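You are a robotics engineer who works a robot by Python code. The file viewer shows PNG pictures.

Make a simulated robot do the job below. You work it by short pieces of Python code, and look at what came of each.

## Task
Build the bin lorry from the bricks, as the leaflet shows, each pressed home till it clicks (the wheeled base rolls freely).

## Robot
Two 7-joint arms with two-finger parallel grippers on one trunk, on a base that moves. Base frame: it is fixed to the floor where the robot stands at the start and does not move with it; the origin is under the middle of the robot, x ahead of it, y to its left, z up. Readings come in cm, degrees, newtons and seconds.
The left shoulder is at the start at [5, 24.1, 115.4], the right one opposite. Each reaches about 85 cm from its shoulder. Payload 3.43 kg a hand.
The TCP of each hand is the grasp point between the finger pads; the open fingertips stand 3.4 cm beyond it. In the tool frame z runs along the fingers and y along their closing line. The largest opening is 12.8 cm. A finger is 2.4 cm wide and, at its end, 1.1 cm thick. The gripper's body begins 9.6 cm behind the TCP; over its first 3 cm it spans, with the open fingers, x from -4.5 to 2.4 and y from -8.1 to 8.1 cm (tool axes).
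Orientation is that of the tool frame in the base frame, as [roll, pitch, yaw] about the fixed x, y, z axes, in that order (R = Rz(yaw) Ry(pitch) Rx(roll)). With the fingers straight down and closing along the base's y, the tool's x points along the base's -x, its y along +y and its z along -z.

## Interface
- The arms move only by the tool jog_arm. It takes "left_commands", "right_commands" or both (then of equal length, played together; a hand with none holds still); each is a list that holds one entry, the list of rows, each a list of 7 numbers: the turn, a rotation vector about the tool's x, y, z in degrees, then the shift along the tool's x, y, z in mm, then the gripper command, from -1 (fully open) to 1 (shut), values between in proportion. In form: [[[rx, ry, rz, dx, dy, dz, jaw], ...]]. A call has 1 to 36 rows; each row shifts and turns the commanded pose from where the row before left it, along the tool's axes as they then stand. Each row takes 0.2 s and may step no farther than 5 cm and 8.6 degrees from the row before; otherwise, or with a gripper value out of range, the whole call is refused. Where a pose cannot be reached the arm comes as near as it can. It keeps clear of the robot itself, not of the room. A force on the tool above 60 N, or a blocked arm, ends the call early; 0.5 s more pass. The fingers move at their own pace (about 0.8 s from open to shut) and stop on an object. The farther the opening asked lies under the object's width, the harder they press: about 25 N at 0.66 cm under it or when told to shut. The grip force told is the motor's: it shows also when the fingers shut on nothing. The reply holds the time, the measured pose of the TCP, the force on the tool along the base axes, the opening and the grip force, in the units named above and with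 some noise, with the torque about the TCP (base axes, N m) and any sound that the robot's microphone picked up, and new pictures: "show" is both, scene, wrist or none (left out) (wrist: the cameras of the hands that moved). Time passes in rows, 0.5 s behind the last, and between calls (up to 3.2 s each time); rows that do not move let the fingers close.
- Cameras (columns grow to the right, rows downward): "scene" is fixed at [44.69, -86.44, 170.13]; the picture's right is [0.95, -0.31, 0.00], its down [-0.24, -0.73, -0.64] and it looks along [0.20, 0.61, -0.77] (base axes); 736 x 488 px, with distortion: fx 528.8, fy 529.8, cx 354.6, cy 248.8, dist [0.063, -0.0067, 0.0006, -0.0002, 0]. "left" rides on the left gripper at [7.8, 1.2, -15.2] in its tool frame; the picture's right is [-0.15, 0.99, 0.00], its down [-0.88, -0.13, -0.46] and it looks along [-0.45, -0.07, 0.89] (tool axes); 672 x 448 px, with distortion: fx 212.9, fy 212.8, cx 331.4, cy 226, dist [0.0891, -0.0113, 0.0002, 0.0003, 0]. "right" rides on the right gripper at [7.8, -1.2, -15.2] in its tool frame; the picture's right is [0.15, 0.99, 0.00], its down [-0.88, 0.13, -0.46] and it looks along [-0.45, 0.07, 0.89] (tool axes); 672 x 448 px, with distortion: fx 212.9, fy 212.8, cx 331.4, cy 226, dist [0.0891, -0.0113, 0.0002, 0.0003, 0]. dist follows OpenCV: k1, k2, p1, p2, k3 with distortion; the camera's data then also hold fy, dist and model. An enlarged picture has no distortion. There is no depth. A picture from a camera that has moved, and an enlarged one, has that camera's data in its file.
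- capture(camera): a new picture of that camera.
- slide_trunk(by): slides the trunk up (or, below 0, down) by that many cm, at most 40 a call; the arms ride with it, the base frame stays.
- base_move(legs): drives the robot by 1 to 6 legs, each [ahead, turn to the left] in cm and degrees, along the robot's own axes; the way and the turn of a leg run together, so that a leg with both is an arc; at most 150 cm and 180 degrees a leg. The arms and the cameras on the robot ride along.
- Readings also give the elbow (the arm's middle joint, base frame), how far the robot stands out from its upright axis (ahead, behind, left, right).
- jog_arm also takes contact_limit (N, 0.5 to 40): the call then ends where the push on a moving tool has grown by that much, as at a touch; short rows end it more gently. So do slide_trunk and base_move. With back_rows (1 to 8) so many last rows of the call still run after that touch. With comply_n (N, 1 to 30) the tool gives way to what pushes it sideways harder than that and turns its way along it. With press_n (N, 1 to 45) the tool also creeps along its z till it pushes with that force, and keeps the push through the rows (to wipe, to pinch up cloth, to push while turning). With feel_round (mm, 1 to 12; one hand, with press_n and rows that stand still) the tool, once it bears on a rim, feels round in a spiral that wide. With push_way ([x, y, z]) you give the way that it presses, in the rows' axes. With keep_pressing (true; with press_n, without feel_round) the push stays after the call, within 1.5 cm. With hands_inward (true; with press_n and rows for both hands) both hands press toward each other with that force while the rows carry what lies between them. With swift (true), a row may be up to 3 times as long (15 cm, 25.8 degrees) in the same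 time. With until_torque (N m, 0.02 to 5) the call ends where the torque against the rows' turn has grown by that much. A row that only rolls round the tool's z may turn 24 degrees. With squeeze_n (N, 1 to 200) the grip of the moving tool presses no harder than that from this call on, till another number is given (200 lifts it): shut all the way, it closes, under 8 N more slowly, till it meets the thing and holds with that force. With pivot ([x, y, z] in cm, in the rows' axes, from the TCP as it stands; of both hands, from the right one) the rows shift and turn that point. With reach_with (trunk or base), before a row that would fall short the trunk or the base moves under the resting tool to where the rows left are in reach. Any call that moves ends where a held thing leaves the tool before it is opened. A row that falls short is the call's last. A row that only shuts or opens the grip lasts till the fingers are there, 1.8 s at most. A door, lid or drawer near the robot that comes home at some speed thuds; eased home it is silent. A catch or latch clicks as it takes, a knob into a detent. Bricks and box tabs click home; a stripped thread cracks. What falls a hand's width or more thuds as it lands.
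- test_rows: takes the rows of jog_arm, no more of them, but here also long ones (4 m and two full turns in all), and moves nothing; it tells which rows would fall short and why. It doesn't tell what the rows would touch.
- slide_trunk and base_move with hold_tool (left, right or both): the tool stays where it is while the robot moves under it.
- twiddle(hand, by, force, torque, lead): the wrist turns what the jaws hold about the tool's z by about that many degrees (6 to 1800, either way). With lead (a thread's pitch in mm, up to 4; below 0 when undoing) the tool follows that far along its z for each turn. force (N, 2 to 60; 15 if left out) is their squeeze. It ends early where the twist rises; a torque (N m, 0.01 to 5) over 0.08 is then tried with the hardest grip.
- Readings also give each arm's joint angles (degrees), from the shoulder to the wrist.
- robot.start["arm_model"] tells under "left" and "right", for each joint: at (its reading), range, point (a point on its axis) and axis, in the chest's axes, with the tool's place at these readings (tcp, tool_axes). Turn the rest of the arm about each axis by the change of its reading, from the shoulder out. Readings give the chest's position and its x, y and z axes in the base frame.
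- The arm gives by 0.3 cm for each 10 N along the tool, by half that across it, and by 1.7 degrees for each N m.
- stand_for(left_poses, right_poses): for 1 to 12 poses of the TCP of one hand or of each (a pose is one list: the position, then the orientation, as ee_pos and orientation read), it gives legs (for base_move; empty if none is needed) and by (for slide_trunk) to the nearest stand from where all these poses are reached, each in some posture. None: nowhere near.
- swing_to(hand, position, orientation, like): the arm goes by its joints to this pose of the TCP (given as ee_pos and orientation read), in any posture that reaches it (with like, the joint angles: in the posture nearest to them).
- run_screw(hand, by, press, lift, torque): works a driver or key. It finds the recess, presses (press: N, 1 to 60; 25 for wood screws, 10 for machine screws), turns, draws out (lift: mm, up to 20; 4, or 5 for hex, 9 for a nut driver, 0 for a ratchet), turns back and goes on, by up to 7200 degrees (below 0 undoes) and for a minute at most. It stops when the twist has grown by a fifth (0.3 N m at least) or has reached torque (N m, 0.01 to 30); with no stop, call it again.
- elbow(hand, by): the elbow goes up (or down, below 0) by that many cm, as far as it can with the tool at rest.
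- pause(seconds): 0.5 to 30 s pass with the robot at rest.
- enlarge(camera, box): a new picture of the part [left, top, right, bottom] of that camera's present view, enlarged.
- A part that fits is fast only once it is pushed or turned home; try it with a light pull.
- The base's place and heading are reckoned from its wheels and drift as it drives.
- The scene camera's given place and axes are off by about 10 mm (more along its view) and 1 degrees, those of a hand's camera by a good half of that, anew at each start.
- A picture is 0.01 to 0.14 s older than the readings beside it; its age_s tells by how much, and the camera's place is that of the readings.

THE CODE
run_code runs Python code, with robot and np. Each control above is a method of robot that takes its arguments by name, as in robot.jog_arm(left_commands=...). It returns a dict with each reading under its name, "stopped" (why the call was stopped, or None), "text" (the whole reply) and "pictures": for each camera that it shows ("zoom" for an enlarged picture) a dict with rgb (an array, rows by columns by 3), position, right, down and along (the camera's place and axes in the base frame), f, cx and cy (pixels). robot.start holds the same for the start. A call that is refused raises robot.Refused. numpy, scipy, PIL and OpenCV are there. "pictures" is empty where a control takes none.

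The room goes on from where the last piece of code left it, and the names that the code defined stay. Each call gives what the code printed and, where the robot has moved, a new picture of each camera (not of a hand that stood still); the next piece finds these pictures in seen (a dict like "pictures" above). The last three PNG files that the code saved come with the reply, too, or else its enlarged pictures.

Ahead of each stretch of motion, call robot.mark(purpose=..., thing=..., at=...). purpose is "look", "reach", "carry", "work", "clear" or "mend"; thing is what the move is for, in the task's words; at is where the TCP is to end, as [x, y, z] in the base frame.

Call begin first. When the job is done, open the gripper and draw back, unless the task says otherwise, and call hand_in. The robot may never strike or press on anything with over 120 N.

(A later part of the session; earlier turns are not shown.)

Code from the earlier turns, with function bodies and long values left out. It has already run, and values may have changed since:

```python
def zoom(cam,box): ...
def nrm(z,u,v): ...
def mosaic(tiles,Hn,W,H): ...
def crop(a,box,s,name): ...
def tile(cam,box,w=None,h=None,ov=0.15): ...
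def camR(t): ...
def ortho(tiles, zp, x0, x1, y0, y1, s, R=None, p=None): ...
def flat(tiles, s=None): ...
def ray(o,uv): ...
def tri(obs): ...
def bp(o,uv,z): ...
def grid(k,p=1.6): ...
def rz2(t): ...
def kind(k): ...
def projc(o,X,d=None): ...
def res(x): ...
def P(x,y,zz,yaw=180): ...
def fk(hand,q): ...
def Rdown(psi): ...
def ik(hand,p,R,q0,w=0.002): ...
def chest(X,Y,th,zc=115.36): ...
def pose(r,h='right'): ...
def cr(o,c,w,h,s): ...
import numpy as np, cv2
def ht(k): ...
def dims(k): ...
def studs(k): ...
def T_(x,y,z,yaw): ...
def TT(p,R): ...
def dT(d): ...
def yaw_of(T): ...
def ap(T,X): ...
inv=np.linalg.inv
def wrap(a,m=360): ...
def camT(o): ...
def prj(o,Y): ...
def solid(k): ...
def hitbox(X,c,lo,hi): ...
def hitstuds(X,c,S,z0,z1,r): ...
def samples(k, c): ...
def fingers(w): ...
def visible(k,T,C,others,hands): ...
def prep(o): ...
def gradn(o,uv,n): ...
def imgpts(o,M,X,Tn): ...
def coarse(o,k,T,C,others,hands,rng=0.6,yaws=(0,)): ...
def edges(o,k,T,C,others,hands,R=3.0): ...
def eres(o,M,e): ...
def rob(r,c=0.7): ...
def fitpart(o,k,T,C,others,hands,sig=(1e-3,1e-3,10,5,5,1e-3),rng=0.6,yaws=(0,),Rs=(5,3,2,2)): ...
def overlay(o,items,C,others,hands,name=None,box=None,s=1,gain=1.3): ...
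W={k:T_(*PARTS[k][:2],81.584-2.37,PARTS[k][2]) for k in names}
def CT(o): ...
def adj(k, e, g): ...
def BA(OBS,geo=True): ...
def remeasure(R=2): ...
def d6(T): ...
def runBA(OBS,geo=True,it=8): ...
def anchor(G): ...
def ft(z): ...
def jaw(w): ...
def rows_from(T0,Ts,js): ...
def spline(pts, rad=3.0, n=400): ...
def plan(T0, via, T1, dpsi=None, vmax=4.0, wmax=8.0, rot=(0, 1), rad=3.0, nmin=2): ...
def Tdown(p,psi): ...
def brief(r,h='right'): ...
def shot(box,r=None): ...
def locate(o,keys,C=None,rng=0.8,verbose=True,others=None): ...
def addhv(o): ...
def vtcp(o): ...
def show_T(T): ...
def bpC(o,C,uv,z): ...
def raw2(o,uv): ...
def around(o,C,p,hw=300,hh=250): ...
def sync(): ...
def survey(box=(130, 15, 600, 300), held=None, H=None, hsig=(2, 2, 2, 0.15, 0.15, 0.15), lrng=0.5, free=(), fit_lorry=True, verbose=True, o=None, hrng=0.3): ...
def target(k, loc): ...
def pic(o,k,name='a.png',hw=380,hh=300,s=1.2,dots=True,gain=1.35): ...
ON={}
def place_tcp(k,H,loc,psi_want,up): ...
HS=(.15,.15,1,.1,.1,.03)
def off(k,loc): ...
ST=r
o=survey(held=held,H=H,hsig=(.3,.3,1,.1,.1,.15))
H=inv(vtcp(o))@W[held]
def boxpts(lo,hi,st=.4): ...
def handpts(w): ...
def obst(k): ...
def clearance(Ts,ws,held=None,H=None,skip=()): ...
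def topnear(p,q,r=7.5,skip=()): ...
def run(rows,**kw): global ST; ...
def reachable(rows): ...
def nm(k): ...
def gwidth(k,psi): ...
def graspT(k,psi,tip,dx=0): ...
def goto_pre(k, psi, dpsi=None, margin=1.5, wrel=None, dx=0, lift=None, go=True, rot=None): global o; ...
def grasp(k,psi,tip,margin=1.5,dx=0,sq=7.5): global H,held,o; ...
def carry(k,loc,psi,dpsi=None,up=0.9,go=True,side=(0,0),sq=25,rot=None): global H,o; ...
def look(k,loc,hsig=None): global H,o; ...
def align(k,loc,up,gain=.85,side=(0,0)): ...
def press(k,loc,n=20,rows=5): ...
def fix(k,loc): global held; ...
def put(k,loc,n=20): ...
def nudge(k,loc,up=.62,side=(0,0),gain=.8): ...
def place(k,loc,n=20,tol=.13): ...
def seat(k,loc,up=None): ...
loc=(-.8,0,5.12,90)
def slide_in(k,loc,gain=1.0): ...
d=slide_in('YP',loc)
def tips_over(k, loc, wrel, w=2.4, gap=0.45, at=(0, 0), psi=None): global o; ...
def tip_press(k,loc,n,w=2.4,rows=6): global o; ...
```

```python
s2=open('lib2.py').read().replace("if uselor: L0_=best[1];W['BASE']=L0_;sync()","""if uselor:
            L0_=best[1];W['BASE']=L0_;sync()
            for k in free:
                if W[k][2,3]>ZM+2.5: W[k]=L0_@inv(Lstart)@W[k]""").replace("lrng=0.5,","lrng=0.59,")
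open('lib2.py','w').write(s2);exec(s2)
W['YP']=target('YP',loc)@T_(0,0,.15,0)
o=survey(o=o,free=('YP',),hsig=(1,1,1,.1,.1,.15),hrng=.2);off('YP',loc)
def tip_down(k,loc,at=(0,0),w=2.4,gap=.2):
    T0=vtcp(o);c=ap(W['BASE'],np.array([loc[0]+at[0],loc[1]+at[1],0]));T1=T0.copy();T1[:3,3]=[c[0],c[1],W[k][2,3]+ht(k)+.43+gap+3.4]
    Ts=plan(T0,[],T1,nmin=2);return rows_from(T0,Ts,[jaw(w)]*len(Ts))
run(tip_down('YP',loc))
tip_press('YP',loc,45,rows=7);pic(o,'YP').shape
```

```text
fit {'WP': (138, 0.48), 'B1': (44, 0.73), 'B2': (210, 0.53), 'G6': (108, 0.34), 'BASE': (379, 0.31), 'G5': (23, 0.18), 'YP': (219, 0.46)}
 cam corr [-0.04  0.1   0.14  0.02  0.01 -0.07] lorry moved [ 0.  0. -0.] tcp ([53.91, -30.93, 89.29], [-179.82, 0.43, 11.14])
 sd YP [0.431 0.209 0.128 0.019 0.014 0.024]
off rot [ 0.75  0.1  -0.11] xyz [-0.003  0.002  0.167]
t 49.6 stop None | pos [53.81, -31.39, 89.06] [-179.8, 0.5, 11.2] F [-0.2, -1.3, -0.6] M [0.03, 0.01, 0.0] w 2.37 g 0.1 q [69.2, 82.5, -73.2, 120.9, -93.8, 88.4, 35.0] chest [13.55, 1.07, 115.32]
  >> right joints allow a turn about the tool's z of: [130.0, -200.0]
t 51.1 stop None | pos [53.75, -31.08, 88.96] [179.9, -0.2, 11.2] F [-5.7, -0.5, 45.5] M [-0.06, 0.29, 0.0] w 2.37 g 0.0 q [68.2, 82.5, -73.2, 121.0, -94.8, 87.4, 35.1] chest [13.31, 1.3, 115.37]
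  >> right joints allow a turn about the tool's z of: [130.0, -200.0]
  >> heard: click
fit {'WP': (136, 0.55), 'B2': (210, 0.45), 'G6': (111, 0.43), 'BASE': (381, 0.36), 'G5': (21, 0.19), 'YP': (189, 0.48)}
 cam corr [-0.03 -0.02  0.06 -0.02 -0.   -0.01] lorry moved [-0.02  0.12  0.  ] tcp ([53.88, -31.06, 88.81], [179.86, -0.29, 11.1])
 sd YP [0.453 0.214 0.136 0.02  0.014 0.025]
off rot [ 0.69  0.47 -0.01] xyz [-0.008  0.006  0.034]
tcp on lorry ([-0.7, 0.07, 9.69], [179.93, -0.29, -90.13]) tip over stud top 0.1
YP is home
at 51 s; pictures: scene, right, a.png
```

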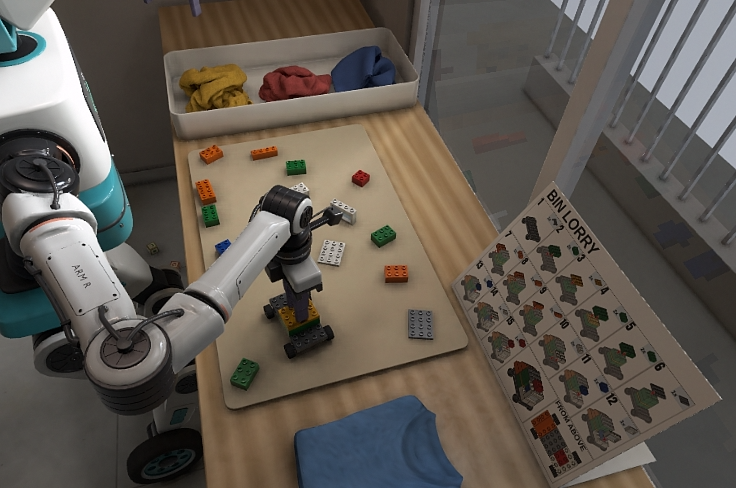

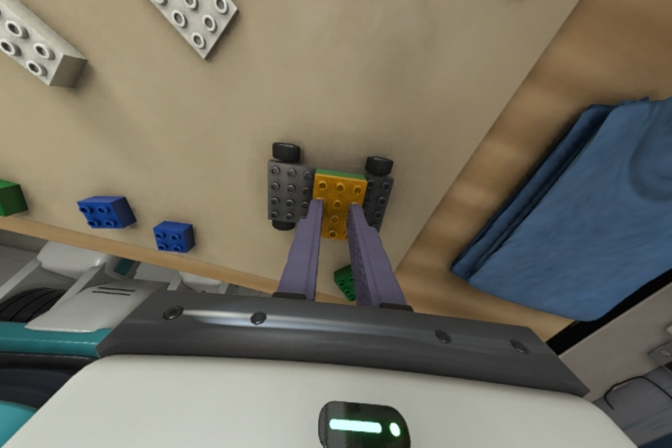

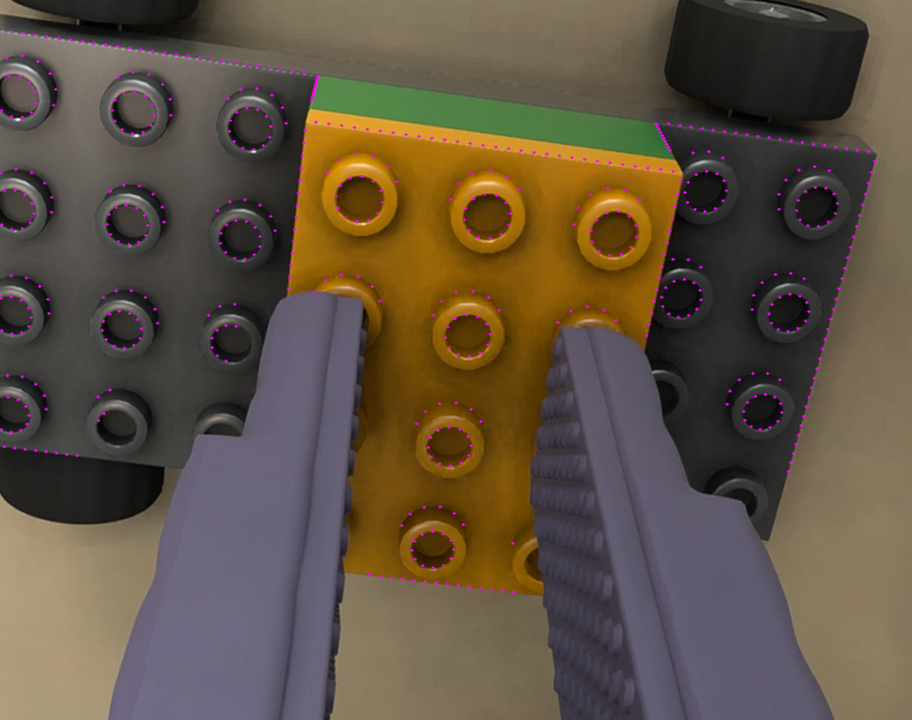

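```python
def goto_pre(k,psi,dpsi=None,margin=1.5,wrel=None,dx=0,lift=None,go=True,rot=None,zmin=None):
    # ease off, let go (wrel), draw back and travel to just above part k
    global o
    T0=vtcp(o);wo=gwidth(k,psi)+margin;T1=graspT(k,psi,ht(k)+.45+1.3,dx);p,q=T0[:3,3],T1[:3,3]
    zc=max(topnear(p,q)+3.4+2.2,p[2]+(lift or (3.0 if wrel else 1.8)),zmin or 0)
    zq=max(q[2]+1.5,min(zc,topnear(q+(p-q)*.55,q)+3.4+2.2))
    via=[np.r_[p[:2],zc+.8],np.r_[(p[:2]*.55+q[:2]*.45),zc],np.r_[q[:2],zq]]
    Lp=spline([p,*via,q],2.5)[1][-1];up=zc-2.2-p[2]+.7
    Ts=plan(T0,via,T1,dpsi=dpsi,rot=rot or (min(.4,max(up,1)/Lp),.96),rad=2.5)
    w0=wrel or ST['right_gripper_width'];ws=[w0 if T[2,3]<zc-1.5 and i<len(Ts)/2.5 else wo for i,T in enumerate(Ts)]
    cl=clearance(Ts,ws);print('clear',min(cl),cl[:3])
    relax=max(0,ST['right_force'][2]-1.5)*.43
    if wrel: pre=[[0,0,0,0,0,-relax*.6,1],[0,0,0,0,0,-relax*.4,jaw(wrel)],[0,0,0,0,0,0,jaw(wrel)]] if relax>1 else [[0,0,0,0,0,0,jaw(wrel)]]
    else: pre=[[0,0,0,0,0,-relax*f,jaw(w0)] for f in (.45,.35,.25)] if relax>1 else []
    rows=pre+rows_from(T0,Ts,[jaw(w) for w in ws])
    if not reachable(rows) or not go: return rows
    assert min(c[0] for c in cl)>0.08
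    robot.mark(purpose='reach',thing=nm(k),at=q.round(1).tolist());run(rows)
    o=survey(free=(k,),hsig=(.01,.01,3,.5,.5,.001),hrng=.6,verbose=True);addhv(o);print('part',show_T(W[k]))
    assert o['q'].get(k,(0,9))[1]<.75 and o['E'][k]['frac']>.7,'part not where expected'
_survey=survey
def survey(*a,**kw):
    v=kw.pop('verbose',True);L0_=W['BASE'].copy();o=_survey(*a,verbose=False,**kw)
    if v: print(' fit',{k:q for k,q in o['q'].items() if k in ON or k=='BASE' or k==kw.get('held') or k in kw.get('free',())},'lorry',d6(inv(L0_)@W['BASE']).round(2)[[2,3,4]],'cam',d6(inv(CT(o))@o['C']).round(1))
    return o
def brief(r,h='right'):
    print('t',r['clock'],'| pos',r[h+'_ee_pos'],'F',r[h+'_force'],'w',r[h+'_gripper_width'],'g',r[h+'_grasp_force'],'q',[round(a) for a in r[h+'_joint angles']],'zc',r['chest position'][2])
    known=('clock','left_','right_','trunk travel','robot x','stands out','chest ','right joints allow','left joints allow')
    for l in r['text'].split('\n'):
        if not l.startswith(known): print('  >>',l[:150])
goto_pre('G3',-71.6)
grasp('G3',-71.6,.55)
loc=(-.8,1.6,5.76,0)
carry('G3',loc,11.6,up=1.1);pic(o,'G3').shape
```

```text
clear (1.67, 'G3') [(1.93, 'YP'), (2.85, 'YP'), (2.68, 'YP')]
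t 54.8 | pos [77.32, -14.37, 85.63] F [0.2, 0.0, -0.1] w 6.17 g 0.0 q [77, 24, -73, 51, -106, 92, 105] zc 115.55
 fit {'G3': (254, 0.43)} lorry [-0. -0.  0.] cam [ 0.  -0.1  0.1 -0.   0.2  0.1]
part ([77.42, -13.99, 79.12], [0.0, 0.0, 18.27])
clear [(0.94, 'G3'), (0.71, 'G3'), (0.71, 'G3')]
t 57.2 | pos [77.33, -14.14, 82.97] F [0.3, -0.4, -0.2] w 4.76 g 6.9 q [74, 25, -74, 52, -107, 88, 105] zc 115.55
 fit {'G3': (213, 0.54)} lorry [-0. -0.  0.] cam [-0.   0.1  0.1 -0.   0.   0. ]
H ([0.01, -0.01, 3.97], [179.9, -0.4, -90.5]) tip 0.57
clear [(5.15, 'WP'), (5.97, 'WN'), (6.2, 'O2'), (5.9, 'O2'), (6.36, 'O2'), (6.66, 'WP'), (6.87, 'WP'), (5.84, 'YP'), (3.85, 'YP'), (2.37, 'YP'), (2.34, 'YP'), (2.4, 'YP'), (1.67, 'YP'), (0.65, 'YP')]
t 60.5 | pos [52.45, -31.89, 90.04] F [0.1, -0.3, -0.2] w 4.68 g 24.5 q [66, 85, -69, 123, -92, 89, 35] zc 115.55
 fit {'BASE': (424, 0.36), 'G5': (20, 0.07), 'YP': (148, 0.58), 'G3': (234, 0.29)} lorry [-0.  -0.1  0. ] cam [-0.1  0.   0.2  0.1 -0.1 -0.1]
H ([0.01, -0.01, 3.96], [-179.94, -0.4, -90.52])
off rot [ 0.68 -0.13  0.27] xyz [-0.174 -0.11   1.223]
at 60 s; pictures: scene, right, a.png
```

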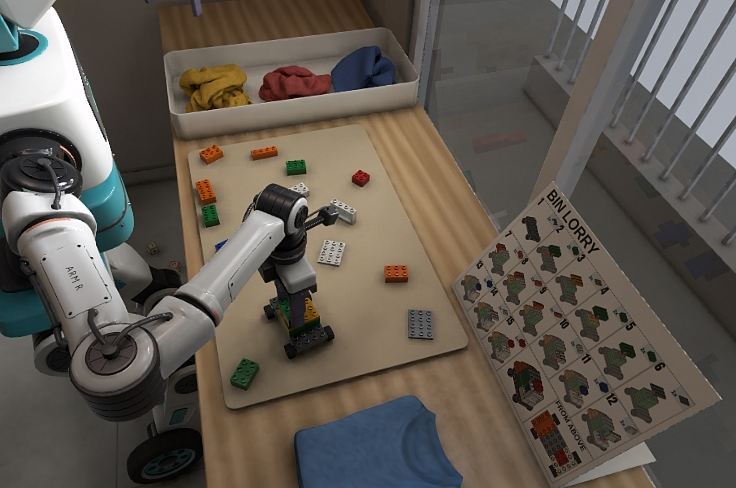

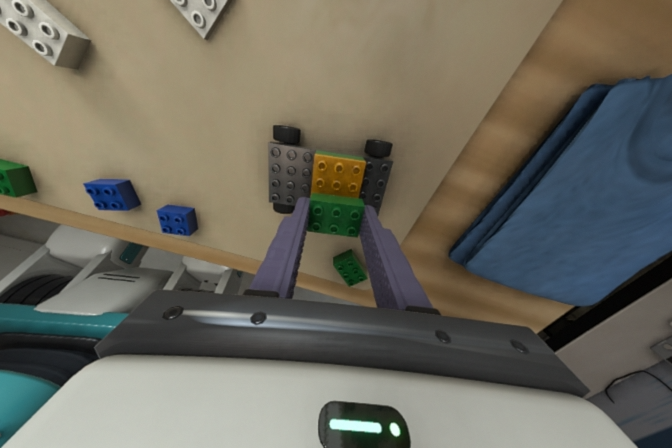

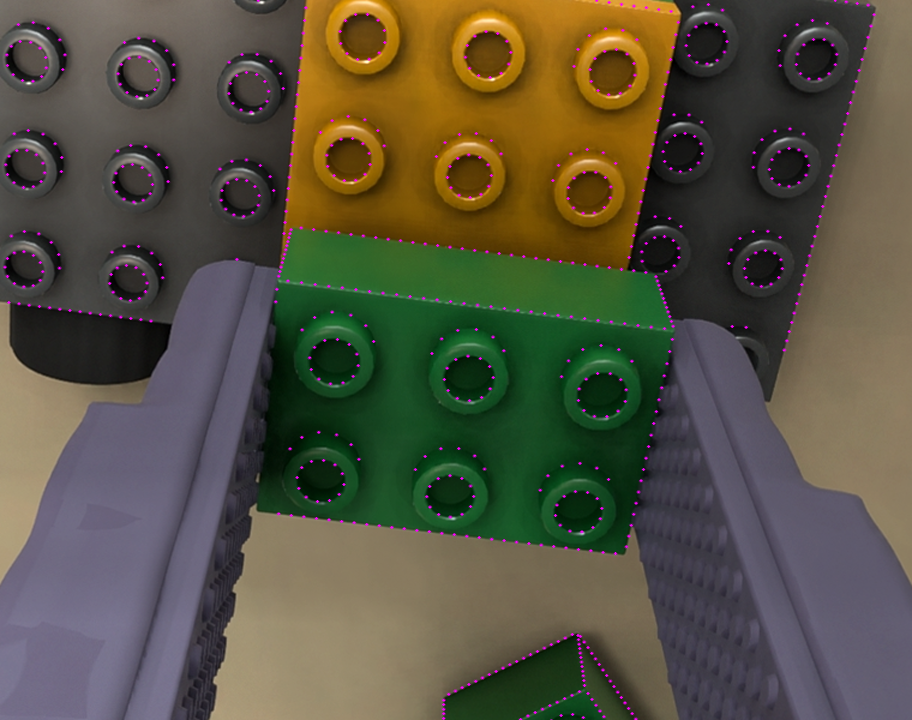

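```python
def seated(d): return np.hypot(d[3],d[4])<.055 and d[5]<.405
def settle(k,loc,side=(0,0)):
    robot.mark(purpose='carry',thing=nm(k),at=(target(k,loc)@inv(H))[:3,3].round(1).tolist())
    d=nudge(k,loc,.68,side)
    if np.hypot(d[3],d[4])>.2: d=nudge(k,loc,.6)
    d=seat(k,loc)
    if not seated(d) and np.hypot(d[3],d[4])<.3: d=slide_in(k,loc)
    return seated(d)
def place(k,loc,n=24,side=(0,0)):
    if settle(k,loc,side): return press(k,loc,n)
    print('not seated');return False
def look(k,loc,hsig=None):
    global o,H
    o=survey(held=k,H=H,hsig=hsig or HS);addhv(o);H=inv(vtcp(o))@W[k];print(' H',H[:3,3].round(2),end=' ');return off(k,loc)
place('G3',loc);pic(o,'G3').shape
```

```text
t 61.2 | pos [52.53, -31.67, 89.47] F [-1.2, 0.6, 0.2] w 4.68 g 24.0 q [65, 86, -70, 124, -94, 87, 36] zc 115.55
 fit {'BASE': (408, 0.38), 'G5': (20, 0.08), 'YP': (148, 0.56), 'G3': (216, 0.29)} lorry [-0.   -0.   -0.01] cam [-0.  -0.   0.1 -0.   0.  -0. ]
 H [ 0.01 -0.01  3.95] off rot [-0.24 -0.17 -0.28] xyz [-0.005 -0.13   0.701]
t 62.6 | pos [52.31, -31.6, 89.29] F [-0.2, -0.3, 0.5] w 4.68 g 24.8 q [65, 86, -70, 124, -94, 87, 36] zc 115.54
  >> stopped in row 5 (right hand): the force on the tool changed by as much as was asked; the commanded pose now lies on the row's line, as far along as t
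 fit {'BASE': (414, 0.37), 'G5': (20, 0.09), 'YP': (157, 0.54), 'G3': (213, 0.31)} lorry [-0.02 -0.03  0.01] cam [ 0.   0.   0.1  0.  -0.1 -0.1]
 H [ 0.01 -0.01  3.95] off rot [0.08 0.23 0.26] xyz [ 0.107 -0.04   0.424]
t 64.3 | pos [52.3, -31.68, 89.24] F [0.6, -0.5, 1.0] w 4.68 g 24.7 q [65, 86, -70, 124, -94, 86, 36] zc 115.54
  >> stopped in row 5 (right hand): the force on the tool changed by as much as was asked; the commanded pose now lies on the row's line, as far along as t
 fit {'BASE': (413, 0.37), 'G5': (18, 0.08), 'YP': (157, 0.6), 'G3': (216, 0.29)} lorry [ 0.02 -0.11 -0.01] cam [-0.  -0.1  0.1 -0.   0.  -0. ]
 H [ 0.01 -0.01  3.95] off rot [-0.1  -0.17 -0.24] xyz [0.111 0.044 0.446]
not seated
at 64 s; pictures: scene, right, a.png
```

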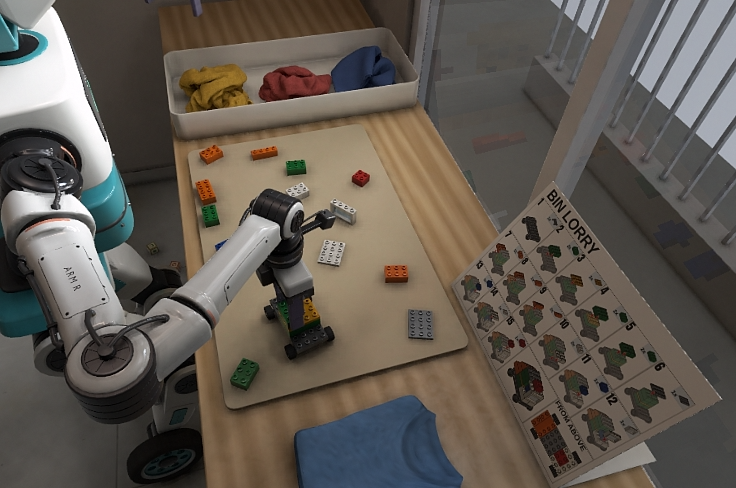

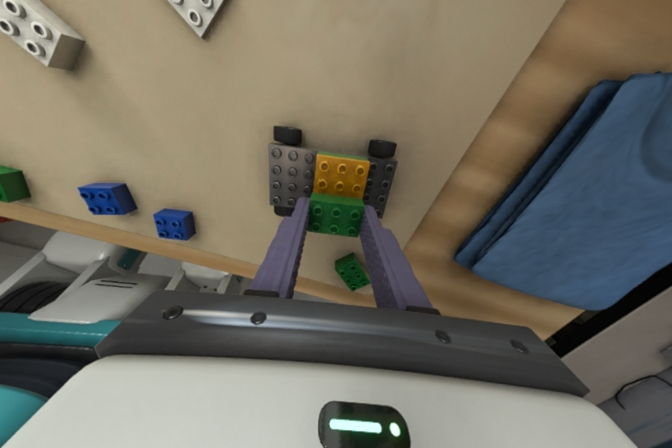

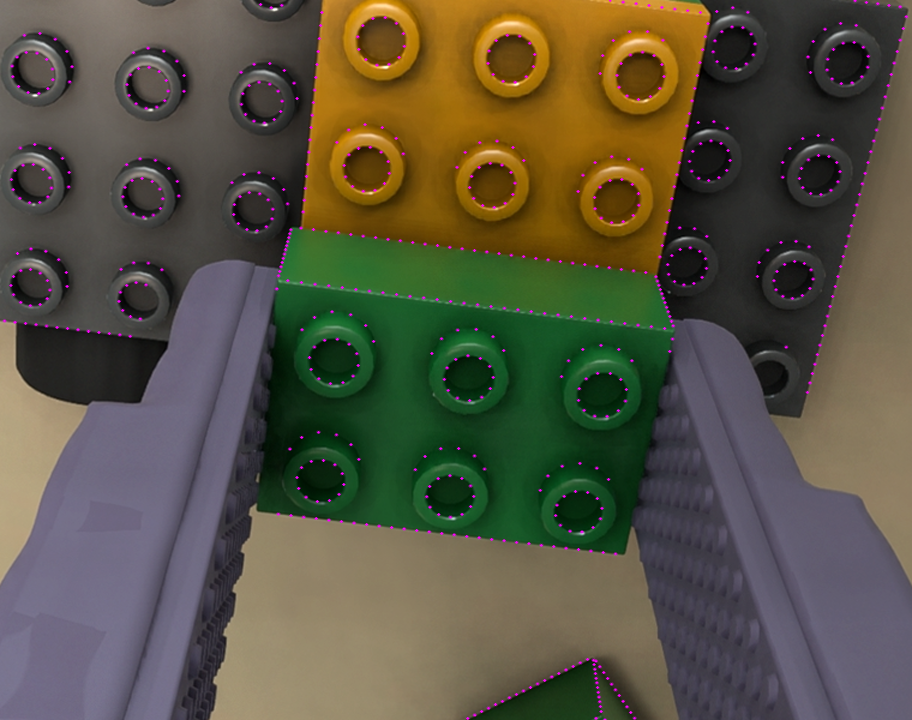

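```python
def loff(k,loc):
    # offset of part k from its target in the lorry's axes
    return (inv(W['BASE'])@W[k])[:3,3]-np.array(loc[:3])
def shift_rows(ds,j=1):
    # steps given in the lorry's axes (cm), orientation untouched
    R=vtcp(o)[:3,:3].T@W['BASE'][:3,:3];return [[0,0,0,*[float(round(a,3)) for a in R@np.array(d)*10],j] for d in ds]
def reseat(k,loc,gain=1.0):
    e=loff(k,loc);lat=-e*[gain,gain,0]
    ds=[[0,0,.22],lat,[0,0,-.12]]+[[0,0,-.1]]*5
    robot.mark(purpose='work',thing=nm(k),at=(target(k,loc)@inv(H))[:3,3].round(1).tolist());run(shift_rows(ds),contact_limit=3)
    return look(k,loc)
d=reseat('G3',loc)
if seated(d): press('G3',loc,24)
pic(o,'G3').shape
```

```text
t 66.2 | pos [52.29, -31.75, 89.1] F [0.3, 0.2, 1.2] w 4.68 g 24.4 q [64, 86, -70, 124, -94, 86, 35] zc 115.54
  >> stopped in row 7 (right hand): the force on the tool changed by as much as was asked; the commanded pose now lies on the row's line, as far along as t
 fit {'BASE': (409, 0.34), 'G5': (18, 0.16), 'YP': (153, 0.55), 'G3': (217, 0.27)} lorry [-0.11 -0.04  0.01] cam [-0.  -0.   0.2 -0.  -0.  -0.1]
 H [ 0.01 -0.01  3.95] off rot [-0.1  -0.19 -0.12] xyz [0.003 0.007 0.341]
t 67.4 | pos [52.15, -31.72, 88.68] F [-2.4, -0.5, 23.0] w 4.68 g 24.2 q [64, 86, -70, 124, -95, 86, 35] zc 115.68
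  >> heard: click
 fit {'BASE': (415, 0.41), 'G5': (18, 0.08), 'YP': (155, 0.58), 'G3': (189, 0.27)} lorry [-0.02  0.06  0.  ] cam [ 0.  -0.1  0.1 -0.1 -0.1  0. ]
 H [ 0.03 -0.02  3.93] off rot [-0.33  0.02 -0.14] xyz [ 0.005 -0.009  0.036]
G3 is home
at 67 s; pictures: scene, right, a.png
```

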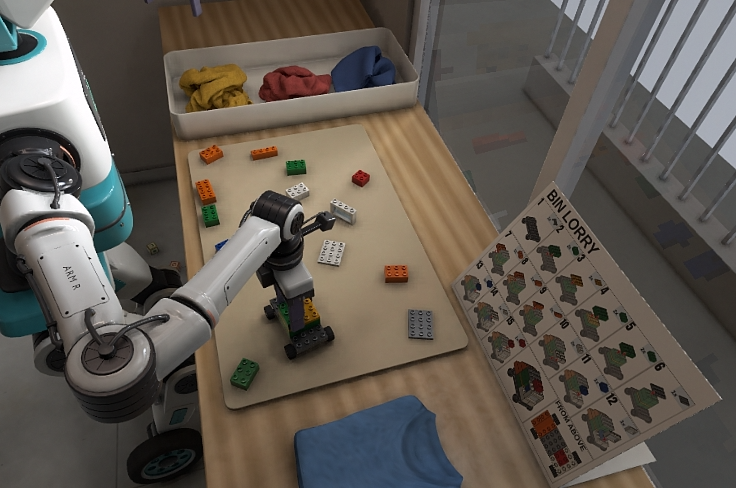

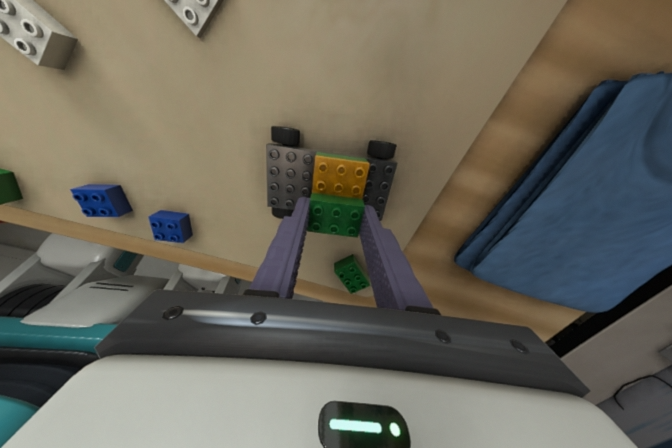

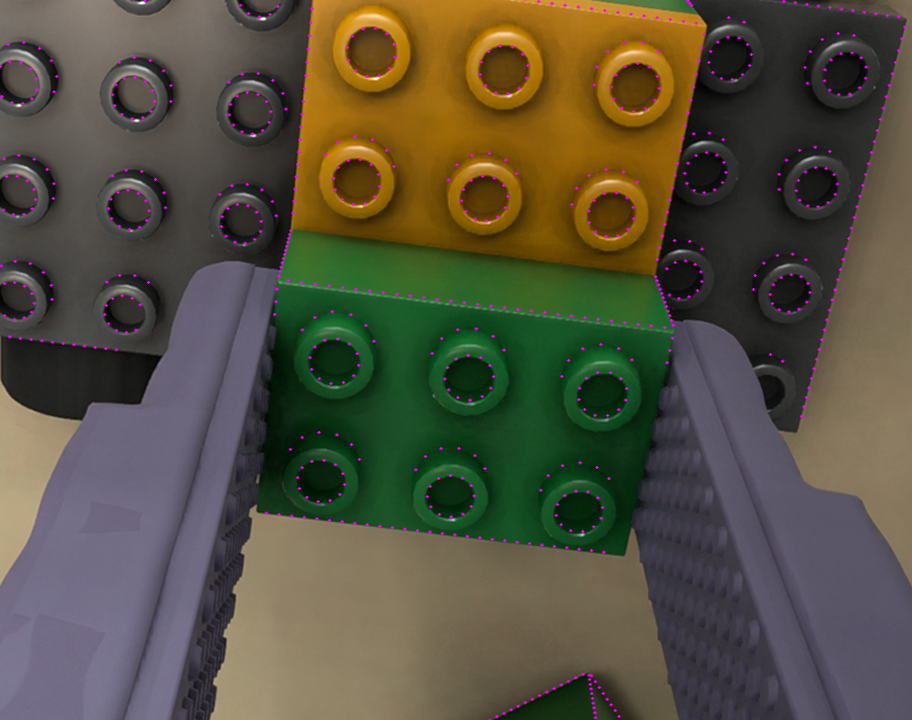

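```python
def approach(k,loc,side):
    side=np.array(side,float);T0=vtcp(o);Tt=target(k,loc);d=d6(inv(Tt)@W[k])
    robot.mark(purpose='carry',thing=nm(k),at=(Tt@inv(H))[:3,3].round(1).tolist())
    Tm=Tt@dT(np.r_[np.clip(d[:3]*.6,-.3,.3),0,0,0]);Tm[:3,3]=ap(W['BASE'],np.array(loc[:3])+np.r_[side*.42,.82])
    Ts=plan(T0,[],Tm@inv(H),nmin=2);run(rows_from(T0,Ts,[1]*len(Ts)));look(k,loc)
    return final(k,loc)
def final(k,loc):
    e=loff(k,loc);print('  e',e.round(3));dz=max(e[2]-.56,.05);st=np.r_[-e[:2],-dz]
    ds=[st*.55,st*.45,[0,0,-.06]]+[[0,0,-.1]]*6
    robot.mark(purpose='work',thing=nm(k),at=(target(k,loc)@inv(H))[:3,3].round(1).tolist());run(shift_rows(ds),contact_limit=3)
    return look(k,loc)
def settle(k,loc,side):
    d=approach(k,loc,side)
    if not seated(d) and np.hypot(d[3],d[4])<.3: d=reseat(k,loc)
    return seated(d)
goto_pre('G6',-39.9,wrel=6.3)
grasp('G6',-39.9,.55)
loc=(-.8,-1.6,5.76,0);side=(-.6,-.6)
carry('G6',loc,11.6,up=1.3,side=side);pic(o,'G6').shape
```

```text
clear (0.9, 'G3') [(0.9, 'G3'), (2.61, 'G3'), (2.49, 'G3')]
t 70.2 | pos [41.82, -38.11, 86.04] F [0.6, -0.9, 0.0] w 6.28 g 0.0 q [60, 111, -81, 136, -96, 70, 75] zc 115.61
 fit {'BASE': (272, 0.56), 'G4': (32, 0.14), 'G5': (11, 0.41), 'YP': (52, 0.26), 'G3': (218, 0.57), 'G6': (252, 0.43)} lorry [-0.08  0.08  0.1 ] cam [-0.1  0.   0.   0.  -0.  -0. ]
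part ([41.94, -37.79, 79.12], [0.0, 0.0, 50.17])
clear [(1.14, 'G6'), (0.67, 'G6'), (0.67, 'G6')]
t 72.7 | pos [42.02, -37.84, 82.9] F [0.3, -0.5, 0.2] w 4.74 g 6.7 q [57, 108, -85, 135, -102, 64, 78] zc 115.61
 fit {'BASE': (225, 0.6), 'G4': (28, 0.22), 'G3': (114, 0.69), 'G6': (233, 0.5)} lorry [ 0.13 -0.08  0.11] cam [-0.1  0.1  0.  -0.   0.1 -0.1]
H ([-0.07, -0.02, 3.86], [-179.97, -0.0, -90.22]) tip 0.46
clear [(4.63, 'BASE'), (5.4, 'BASE'), (6.59, 'G3'), (5.53, 'G3'), (3.22, 'G3'), (1.62, 'G3'), (1.7, 'G3'), (1.75, 'G3'), (0.73, 'G3'), (0.6, 'G3')]
t 75.2 | pos [56.15, -31.72, 90.23] F [0.2, -0.1, -0.3] w 4.68 g 24.0 q [64, 80, -65, 116, -95, 91, 33] zc 115.81
 fit {'BASE': (223, 0.35), 'G5': (22, 0.32), 'G3': (127, 0.26), 'G6': (217, 0.77)} lorry [-0.06 -0.02 -0.23] cam [ 0.  -0.   0.1  0.  -0.1 -0.2]
 H [-0.07 -0.01  3.86] off rot [-0.03  0.08 -0.17] xyz [-0.672 -0.499  1.371]
at 75 s; pictures: scene, right, a.png
```

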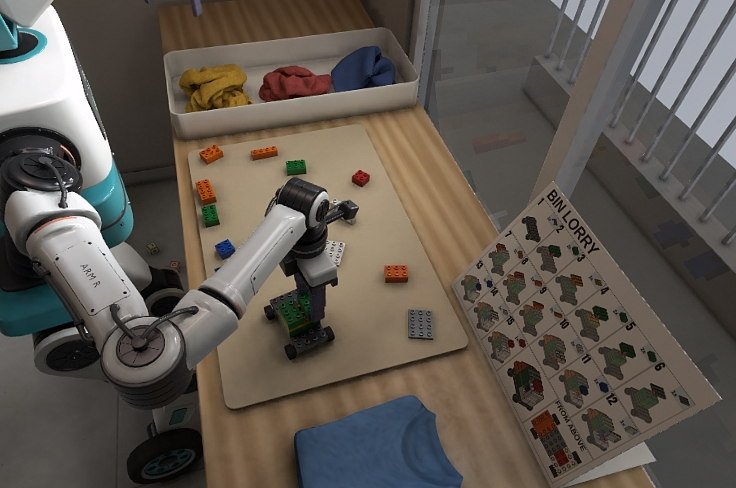

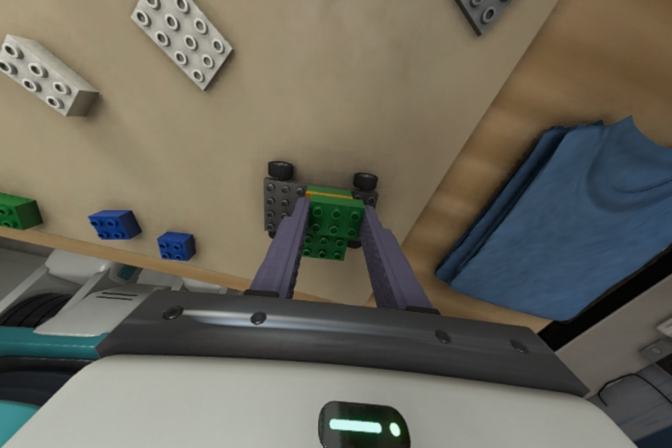

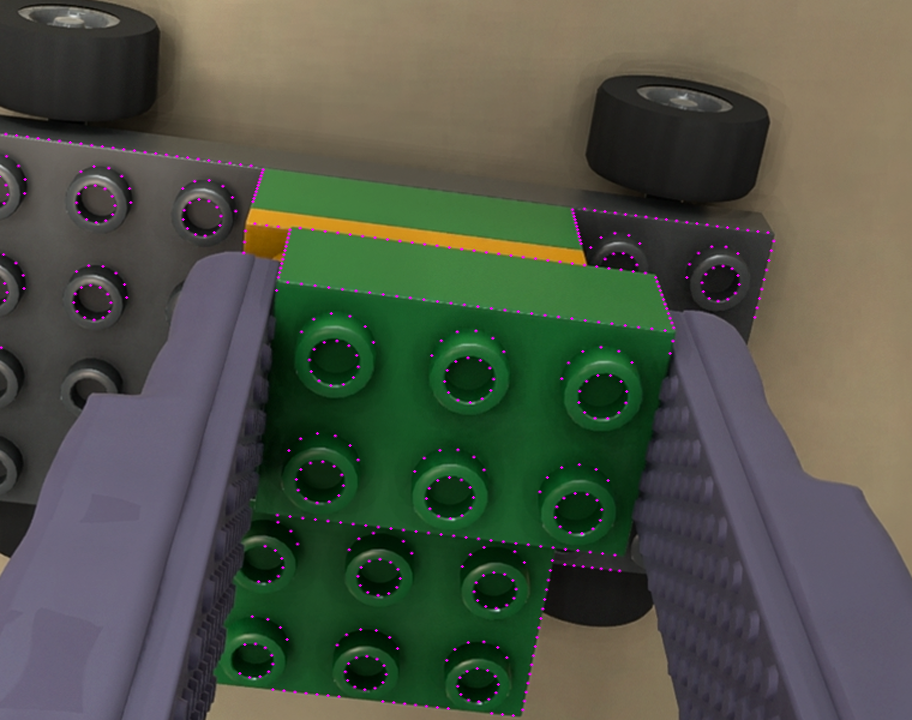

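```python
place('G6',loc,24,side);pic(o,'G6').shape
```

```text
t 75.9 | pos [55.7, -31.39, 89.55] F [0.2, -0.1, -0.8] w 4.68 g 24.4 q [63, 80, -66, 117, -96, 90, 34] zc 115.81
 fit {'BASE': (219, 0.36), 'G5': (22, 0.37), 'G3': (143, 0.28), 'G6': (215, 0.46)} lorry [ 0.01  0.   -0.01] cam [ 0. -0. -0.  0. -0. -0.]
 H [-0.05 -0.02  3.82] off rot [ 0.08  0.1  -0.53] xyz [-0.25  -0.254  0.844]
  e [-0.25  -0.254  0.844]
t 77.6 | pos [55.43, -31.02, 89.18] F [0.7, -0.2, 0.5] w 4.68 g 23.9 q [63, 79, -66, 118, -96, 90, 35] zc 115.81
  >> stopped in row 6 (right hand): the force on the tool changed by as much as was asked; the commanded pose now lies on the row's line, as far along as t
 fit {'BASE': (205, 0.31), 'G5': (22, 0.36), 'G3': (163, 0.27), 'G6': (212, 0.4)} lorry [0.03 0.02 0.  ] cam [ 0.   0.   0.  -0.1 -0.1 -0. ]
 H [-0.05 -0.02  3.82] off rot [ 0.26  0.03 -0.38] xyz [ 0.101 -0.08   0.417]
t 79.7 | pos [55.4, -31.21, 89.02] F [0.4, 0.2, -0.2] w 4.68 g 24.3 q [62, 80, -66, 118, -96, 89, 35] zc 115.81
  >> stopped in row 8 (right hand): the force on the tool changed by as much as was asked; the commanded pose now lies on the row's line, as far along as t
 fit {'BASE': (222, 0.37), 'G5': (22, 0.68), 'YP': (29, 0.61), 'G3': (146, 0.34), 'G6': (227, 0.3)} lorry [-0.47  0.03  0.04] cam [-0.1  0.1  0.2 -0.  -0.   0. ]
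 H [-0.05 -0.02  3.82] off rot [0.39 0.15 0.08] xyz [ 0.007 -0.016  0.352]
t 80.8 | pos [55.49, -31.14, 88.7] F [-1.9, -0.3, 23.6] w 4.68 g 24.3 q [62, 80, -66, 118, -96, 88, 34] zc 115.95
  >> heard: click
 fit {'BASE': (209, 0.35), 'G5': (22, 0.26), 'G3': (154, 0.26), 'G6': (195, 0.47)} lorry [ 0.1  -0.01 -0.  ] cam [ 0.   0.   0.1 -0.  -0.1 -0. ]
 H [-0.01 -0.03  3.64] off rot [-0.1   0.05 -0.09] xyz [ 0.01  -0.042  0.177]
NOT HOME?
at 81 s; pictures: scene, right, a.png
```

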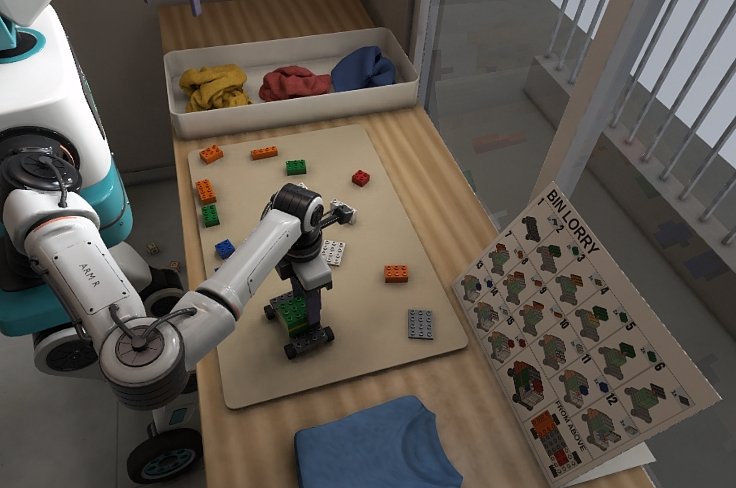

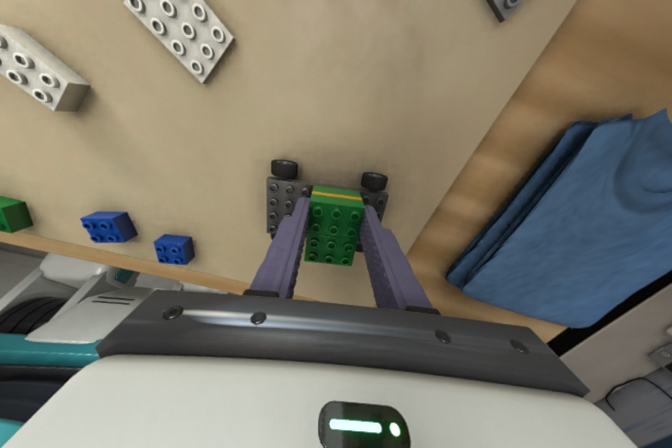

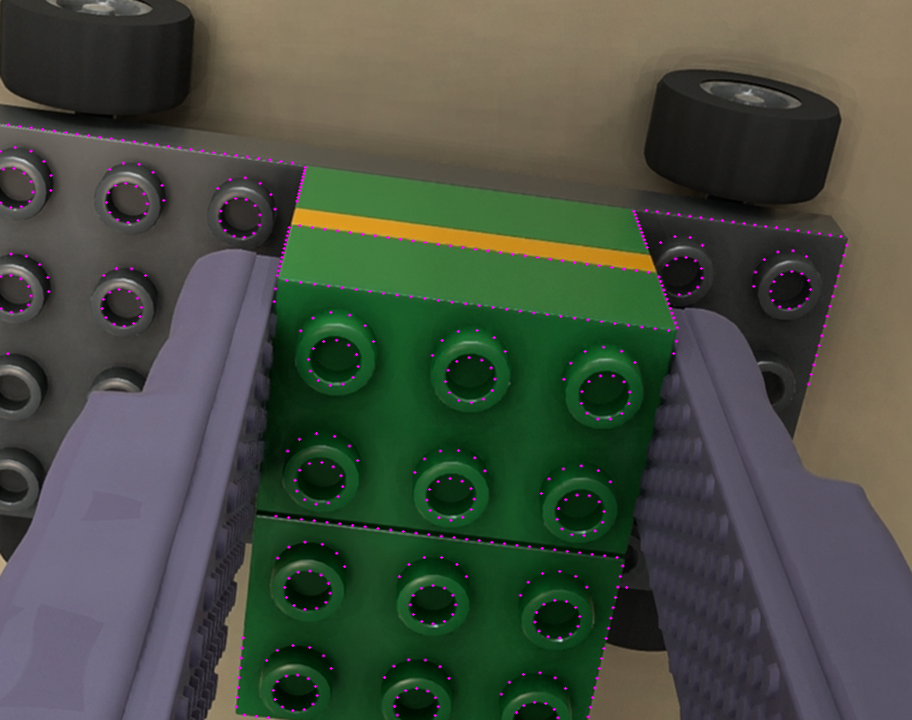

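```python
fix('G6',loc)
LOG=[]
def settle(k,loc,side=(0,0),tol=.055):
    robot.mark(purpose='carry',thing=nm(k),at=(target(k,loc)@inv(H))[:3,3].round(1).tolist())
    T0=vtcp(o);Tt=target(k,loc);d=d6(inv(Tt)@W[k])
    Tm=Tt@dT(np.r_[np.clip(d[:3]*.6,-.3,.3),0,0,0]);Tm[:3,3]=ap(W['BASE'],np.array(loc[:3])+np.r_[np.array(side)*.12,.72])
    Ts=plan(T0,[],Tm@inv(H),nmin=2);run(rows_from(T0,Ts,[1]*len(Ts)));look(k,loc)
    for i in range(2):
        e=loff(k,loc)
        if np.hypot(*e[:2])<tol: break
        st=np.r_[-e[:2]*.75,-np.clip(e[2]-.55,0,.1)];run(shift_rows([st]));look(k,loc);LOG.append((k,st.round(3),(loff(k,loc)-e).round(3)))
    e=loff(k,loc);st=np.r_[-e[:2]*.6,-max(e[2]-.5,.05)]
    robot.mark(purpose='work',thing=nm(k),at=(target(k,loc)@inv(H))[:3,3].round(1).tolist())
    run(shift_rows([st]+[[0,0,-.15]]*4),contact_limit=3);d=look(k,loc);LOG.append((k,'seat',st.round(3),(loff(k,loc)-e).round(3)))
    if not seated(d) and np.hypot(d[3],d[4])<.3: d=reseat(k,loc)
    return seated(d)
def press(k,loc,n=24,rows=5):
    run([[0,0,0,0,0,0,1]]*rows,press_n=n);ck='click' in ST['text']
    d=look(k,loc,(.3,.3,1,.1,.1,.04))
    if ck and d[5]<.12: fix(k,loc)
    else: print('NOT HOME?')
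    return ck
goto_pre('G1',81.7,wrel=6.3)
grasp('G1',81.7,.55)
loc=(-.8,1.6,7.68,0);side=(0,0)
carry('G1',loc,11.6,up=1.2,side=side);pic(o,'G1').shape
```

```text
G6 is home
clear (0.83, 'G6') [(0.83, 'G6'), (2.86, 'G6'), (2.78, 'G6')]
t 85.2 | pos [63.94, 13.63, 85.77] F [0.4, -0.1, -0.5] w 6.29 g 0.1 q [78, -5, -82, 56, -105, 91, -14] zc 116.06
 fit {'G1': (256, 0.37)} lorry [-0.  0.  0.] cam [ 0.1 -0.1  0.1 -0.2  0.  -0. ]
part ([64.27, 13.63, 79.12], [0.0, -0.0, 171.78])
clear [(0.91, 'G1'), (0.6, 'G1'), (0.6, 'G1')]
t 87.7 | pos [64.18, 13.55, 83.08] F [-0.3, -0.4, -0.4] w 4.74 g 5.8 q [76, -5, -84, 54, -106, 88, -15] zc 116.06
 fit {'G1': (218, 0.4)} lorry [-0.  0.  0.] cam [ 0.2  0.1  0.1 -0.2 -0.1 -0.1]
H ([0.04, -0.02, 4.06], [-179.92, 0.16, -90.4]) tip 0.66
clear [(4.89, 'W1'), (4.37, 'W1'), (3.33, 'W1'), (4.11, 'W1'), (4.9, 'W1'), (5.69, 'W2'), (6.48, 'W2'), (7.27, 'W2'), (8.16, 'W2'), (9.22, 'BASE'), (7.14, 'G6'), (4.49, 'G6'), (2.7, 'G3'), (2.51, 'G6'), (1.8, 'G3'), (0.75, 'G3')]
t 91.5 | pos [52.14, -31.57, 92.28] F [0.3, 1.0, 0.8] w 4.7 g 24.3 q [67, 86, -67, 125, -91, 91, 37] zc 116.06
 fit {'BASE': (409, 0.34), 'G5': (18, 0.1), 'G3': (12, 0.43), 'G6': (212, 0.42), 'G1': (233, 0.34)} lorry [0.01 0.02 0.01] cam [ 0.  -0.   0.1 -0.  -0.   0.1]
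 H [ 0.05 -0.02  4.04] off rot [ 0.02  0.01 -0.3 ] xyz [0.226 0.039 1.388]
at 92 s; pictures: scene, right, a.png
```

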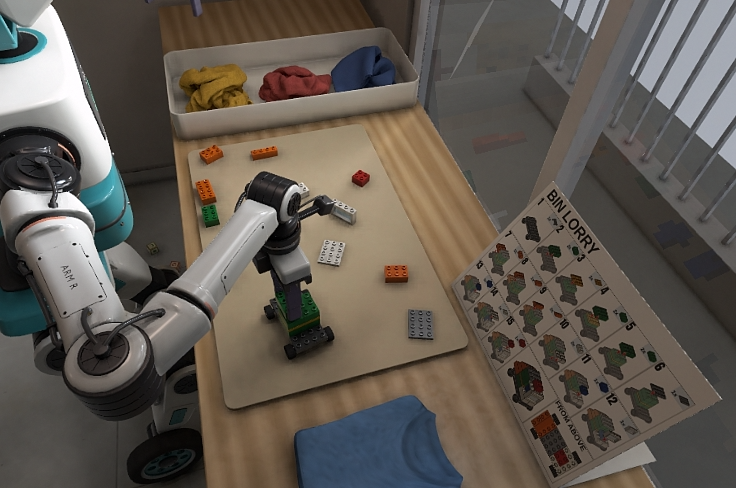

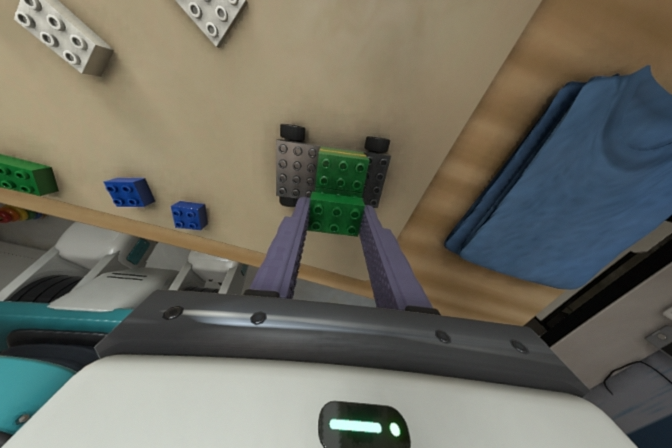

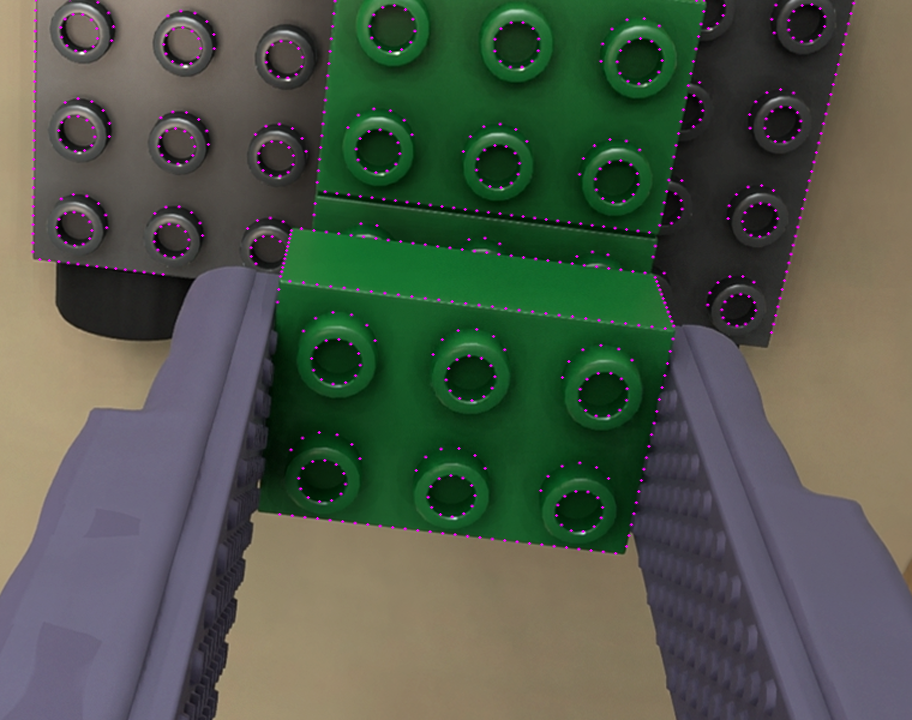

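```python
place('G1',loc,24,side);print(LOG);pic(o,'G1').shape
```

```text
t 92.3 | pos [52.41, -31.76, 91.6] F [0.2, 0.1, 0.8] w 4.7 g 24.4 q [67, 86, -67, 125, -92, 90, 36] zc 116.06
 fit {'BASE': (405, 0.35), 'G5': (18, 0.15), 'G6': (211, 0.5), 'G1': (216, 0.3)} lorry [ 0. -0.  0.] cam [ 0.  -0.1  0.1  0.   0.  -0.1]
 H [ 0.05 -0.02  4.03] off rot [ 0.1   0.02 -0.35] xyz [-0.147 -0.148  0.743]
t 92.8 | pos [52.32, -31.68, 91.49] F [0.3, 0.5, 0.5] w 4.7 g 24.5 q [66, 86, -67, 125, -92, 90, 36] zc 116.06
 fit {'BASE': (402, 0.36), 'G5': (18, 0.17), 'G6': (214, 0.47), 'G1': (216, 0.27)} lorry [ 0. -0. -0.] cam [ 0.   0.   0.1  0.  -0.   0. ]
 H [ 0.05 -0.02  4.03] off rot [ 0.11  0.03 -0.33] xyz [-0.094 -0.043  0.635]
t 93.3 | pos [52.2, -31.64, 91.4] F [0.8, 0.4, 0.1] w 4.7 g 24.4 q [66, 86, -68, 125, -92, 90, 37] zc 116.06
 fit {'BASE': (411, 0.36), 'G5': (18, 0.13), 'G6': (212, 0.47), 'G1': (217, 0.33)} lorry [ 0.01 -0.   -0.01] cam [ 0.1  0.   0.1 -0.1  0.   0. ]
 H [ 0.07 -0.03  4.01] off rot [-0.   -0.01 -0.37] xyz [ 0.008 -0.112  0.538]
t 94.7 | pos [52.19, -31.77, 91.24] F [0.4, 0.6, 0.3] w 4.7 g 24.1 q [66, 86, -68, 125, -92, 90, 37] zc 116.06
  >> stopped in row 4 (right hand): the force on the tool changed by as much as was asked; the commanded pose now lies on the row's line, as far along as t
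 fit {'BASE': (406, 0.36), 'G5': (18, 0.15), 'G6': (213, 0.47), 'G1': (231, 0.35)} lorry [ 0.04  0.02 -0.01] cam [ 0.   0.   0.1  0.  -0.1 -0. ]
 H [ 0.06 -0.03  4.02] off rot [ 0.04 -0.01 -0.36] xyz [0.009 0.086 0.439]
t 96.6 | pos [52.14, -31.7, 91.15] F [0.2, -0.5, 0.6] w 4.7 g 24.0 q [66, 86, -68, 125, -92, 90, 37] zc 116.06
  >> stopped in row 7 (right hand): the force on the tool changed by as much as was asked; the commanded pose now lies on the row's line, as far along as t
 fit {'BASE': (405, 0.36), 'G5': (18, 0.12), 'G6': (213, 0.52), 'G1': (215, 0.33)} lorry [-0.29  0.01  0.02] cam [ 0.1 -0.2 -0.  -0.  -0.  -0.1]
 H [ 0.06 -0.02  4.03] off rot [ 0.07 -0.   -0.09] xyz [0.004 0.017 0.35 ]
t 97.7 | pos [52.04, -31.64, 90.86] F [-2.4, -0.6, 23.6] w 4.7 g 24.5 q [65, 86, -68, 125, -93, 89, 36] zc 115.99
  >> heard: click
 fit {'BASE': (415, 0.39), 'G5': (18, 0.14), 'G6': (186, 0.56), 'G1': (190, 0.24)} lorry [-0.03 -0.    0.01] cam [ 0.1 -0.   0.1 -0.1 -0.1 -0. ]
 H [ 0.07 -0.03  4.01] off rot [-0.08  0.03 -0.12] xyz [ 0.007 -0.011  0.024]
G1 is home
[('G1', array([ 0.11 ,  0.111, -0.1  ]), array([ 0.053,  0.105, -0.108])), ('G1', array([ 0.07 ,  0.032, -0.085]), array([ 0.101, -0.069, -0.096])), ('G1', 'seat', array([-0.005,  0.067, -0.05 ]), array([ 0.001,  0.199, -0.099]))]
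at 98 s; pictures: scene, right, a.png
```

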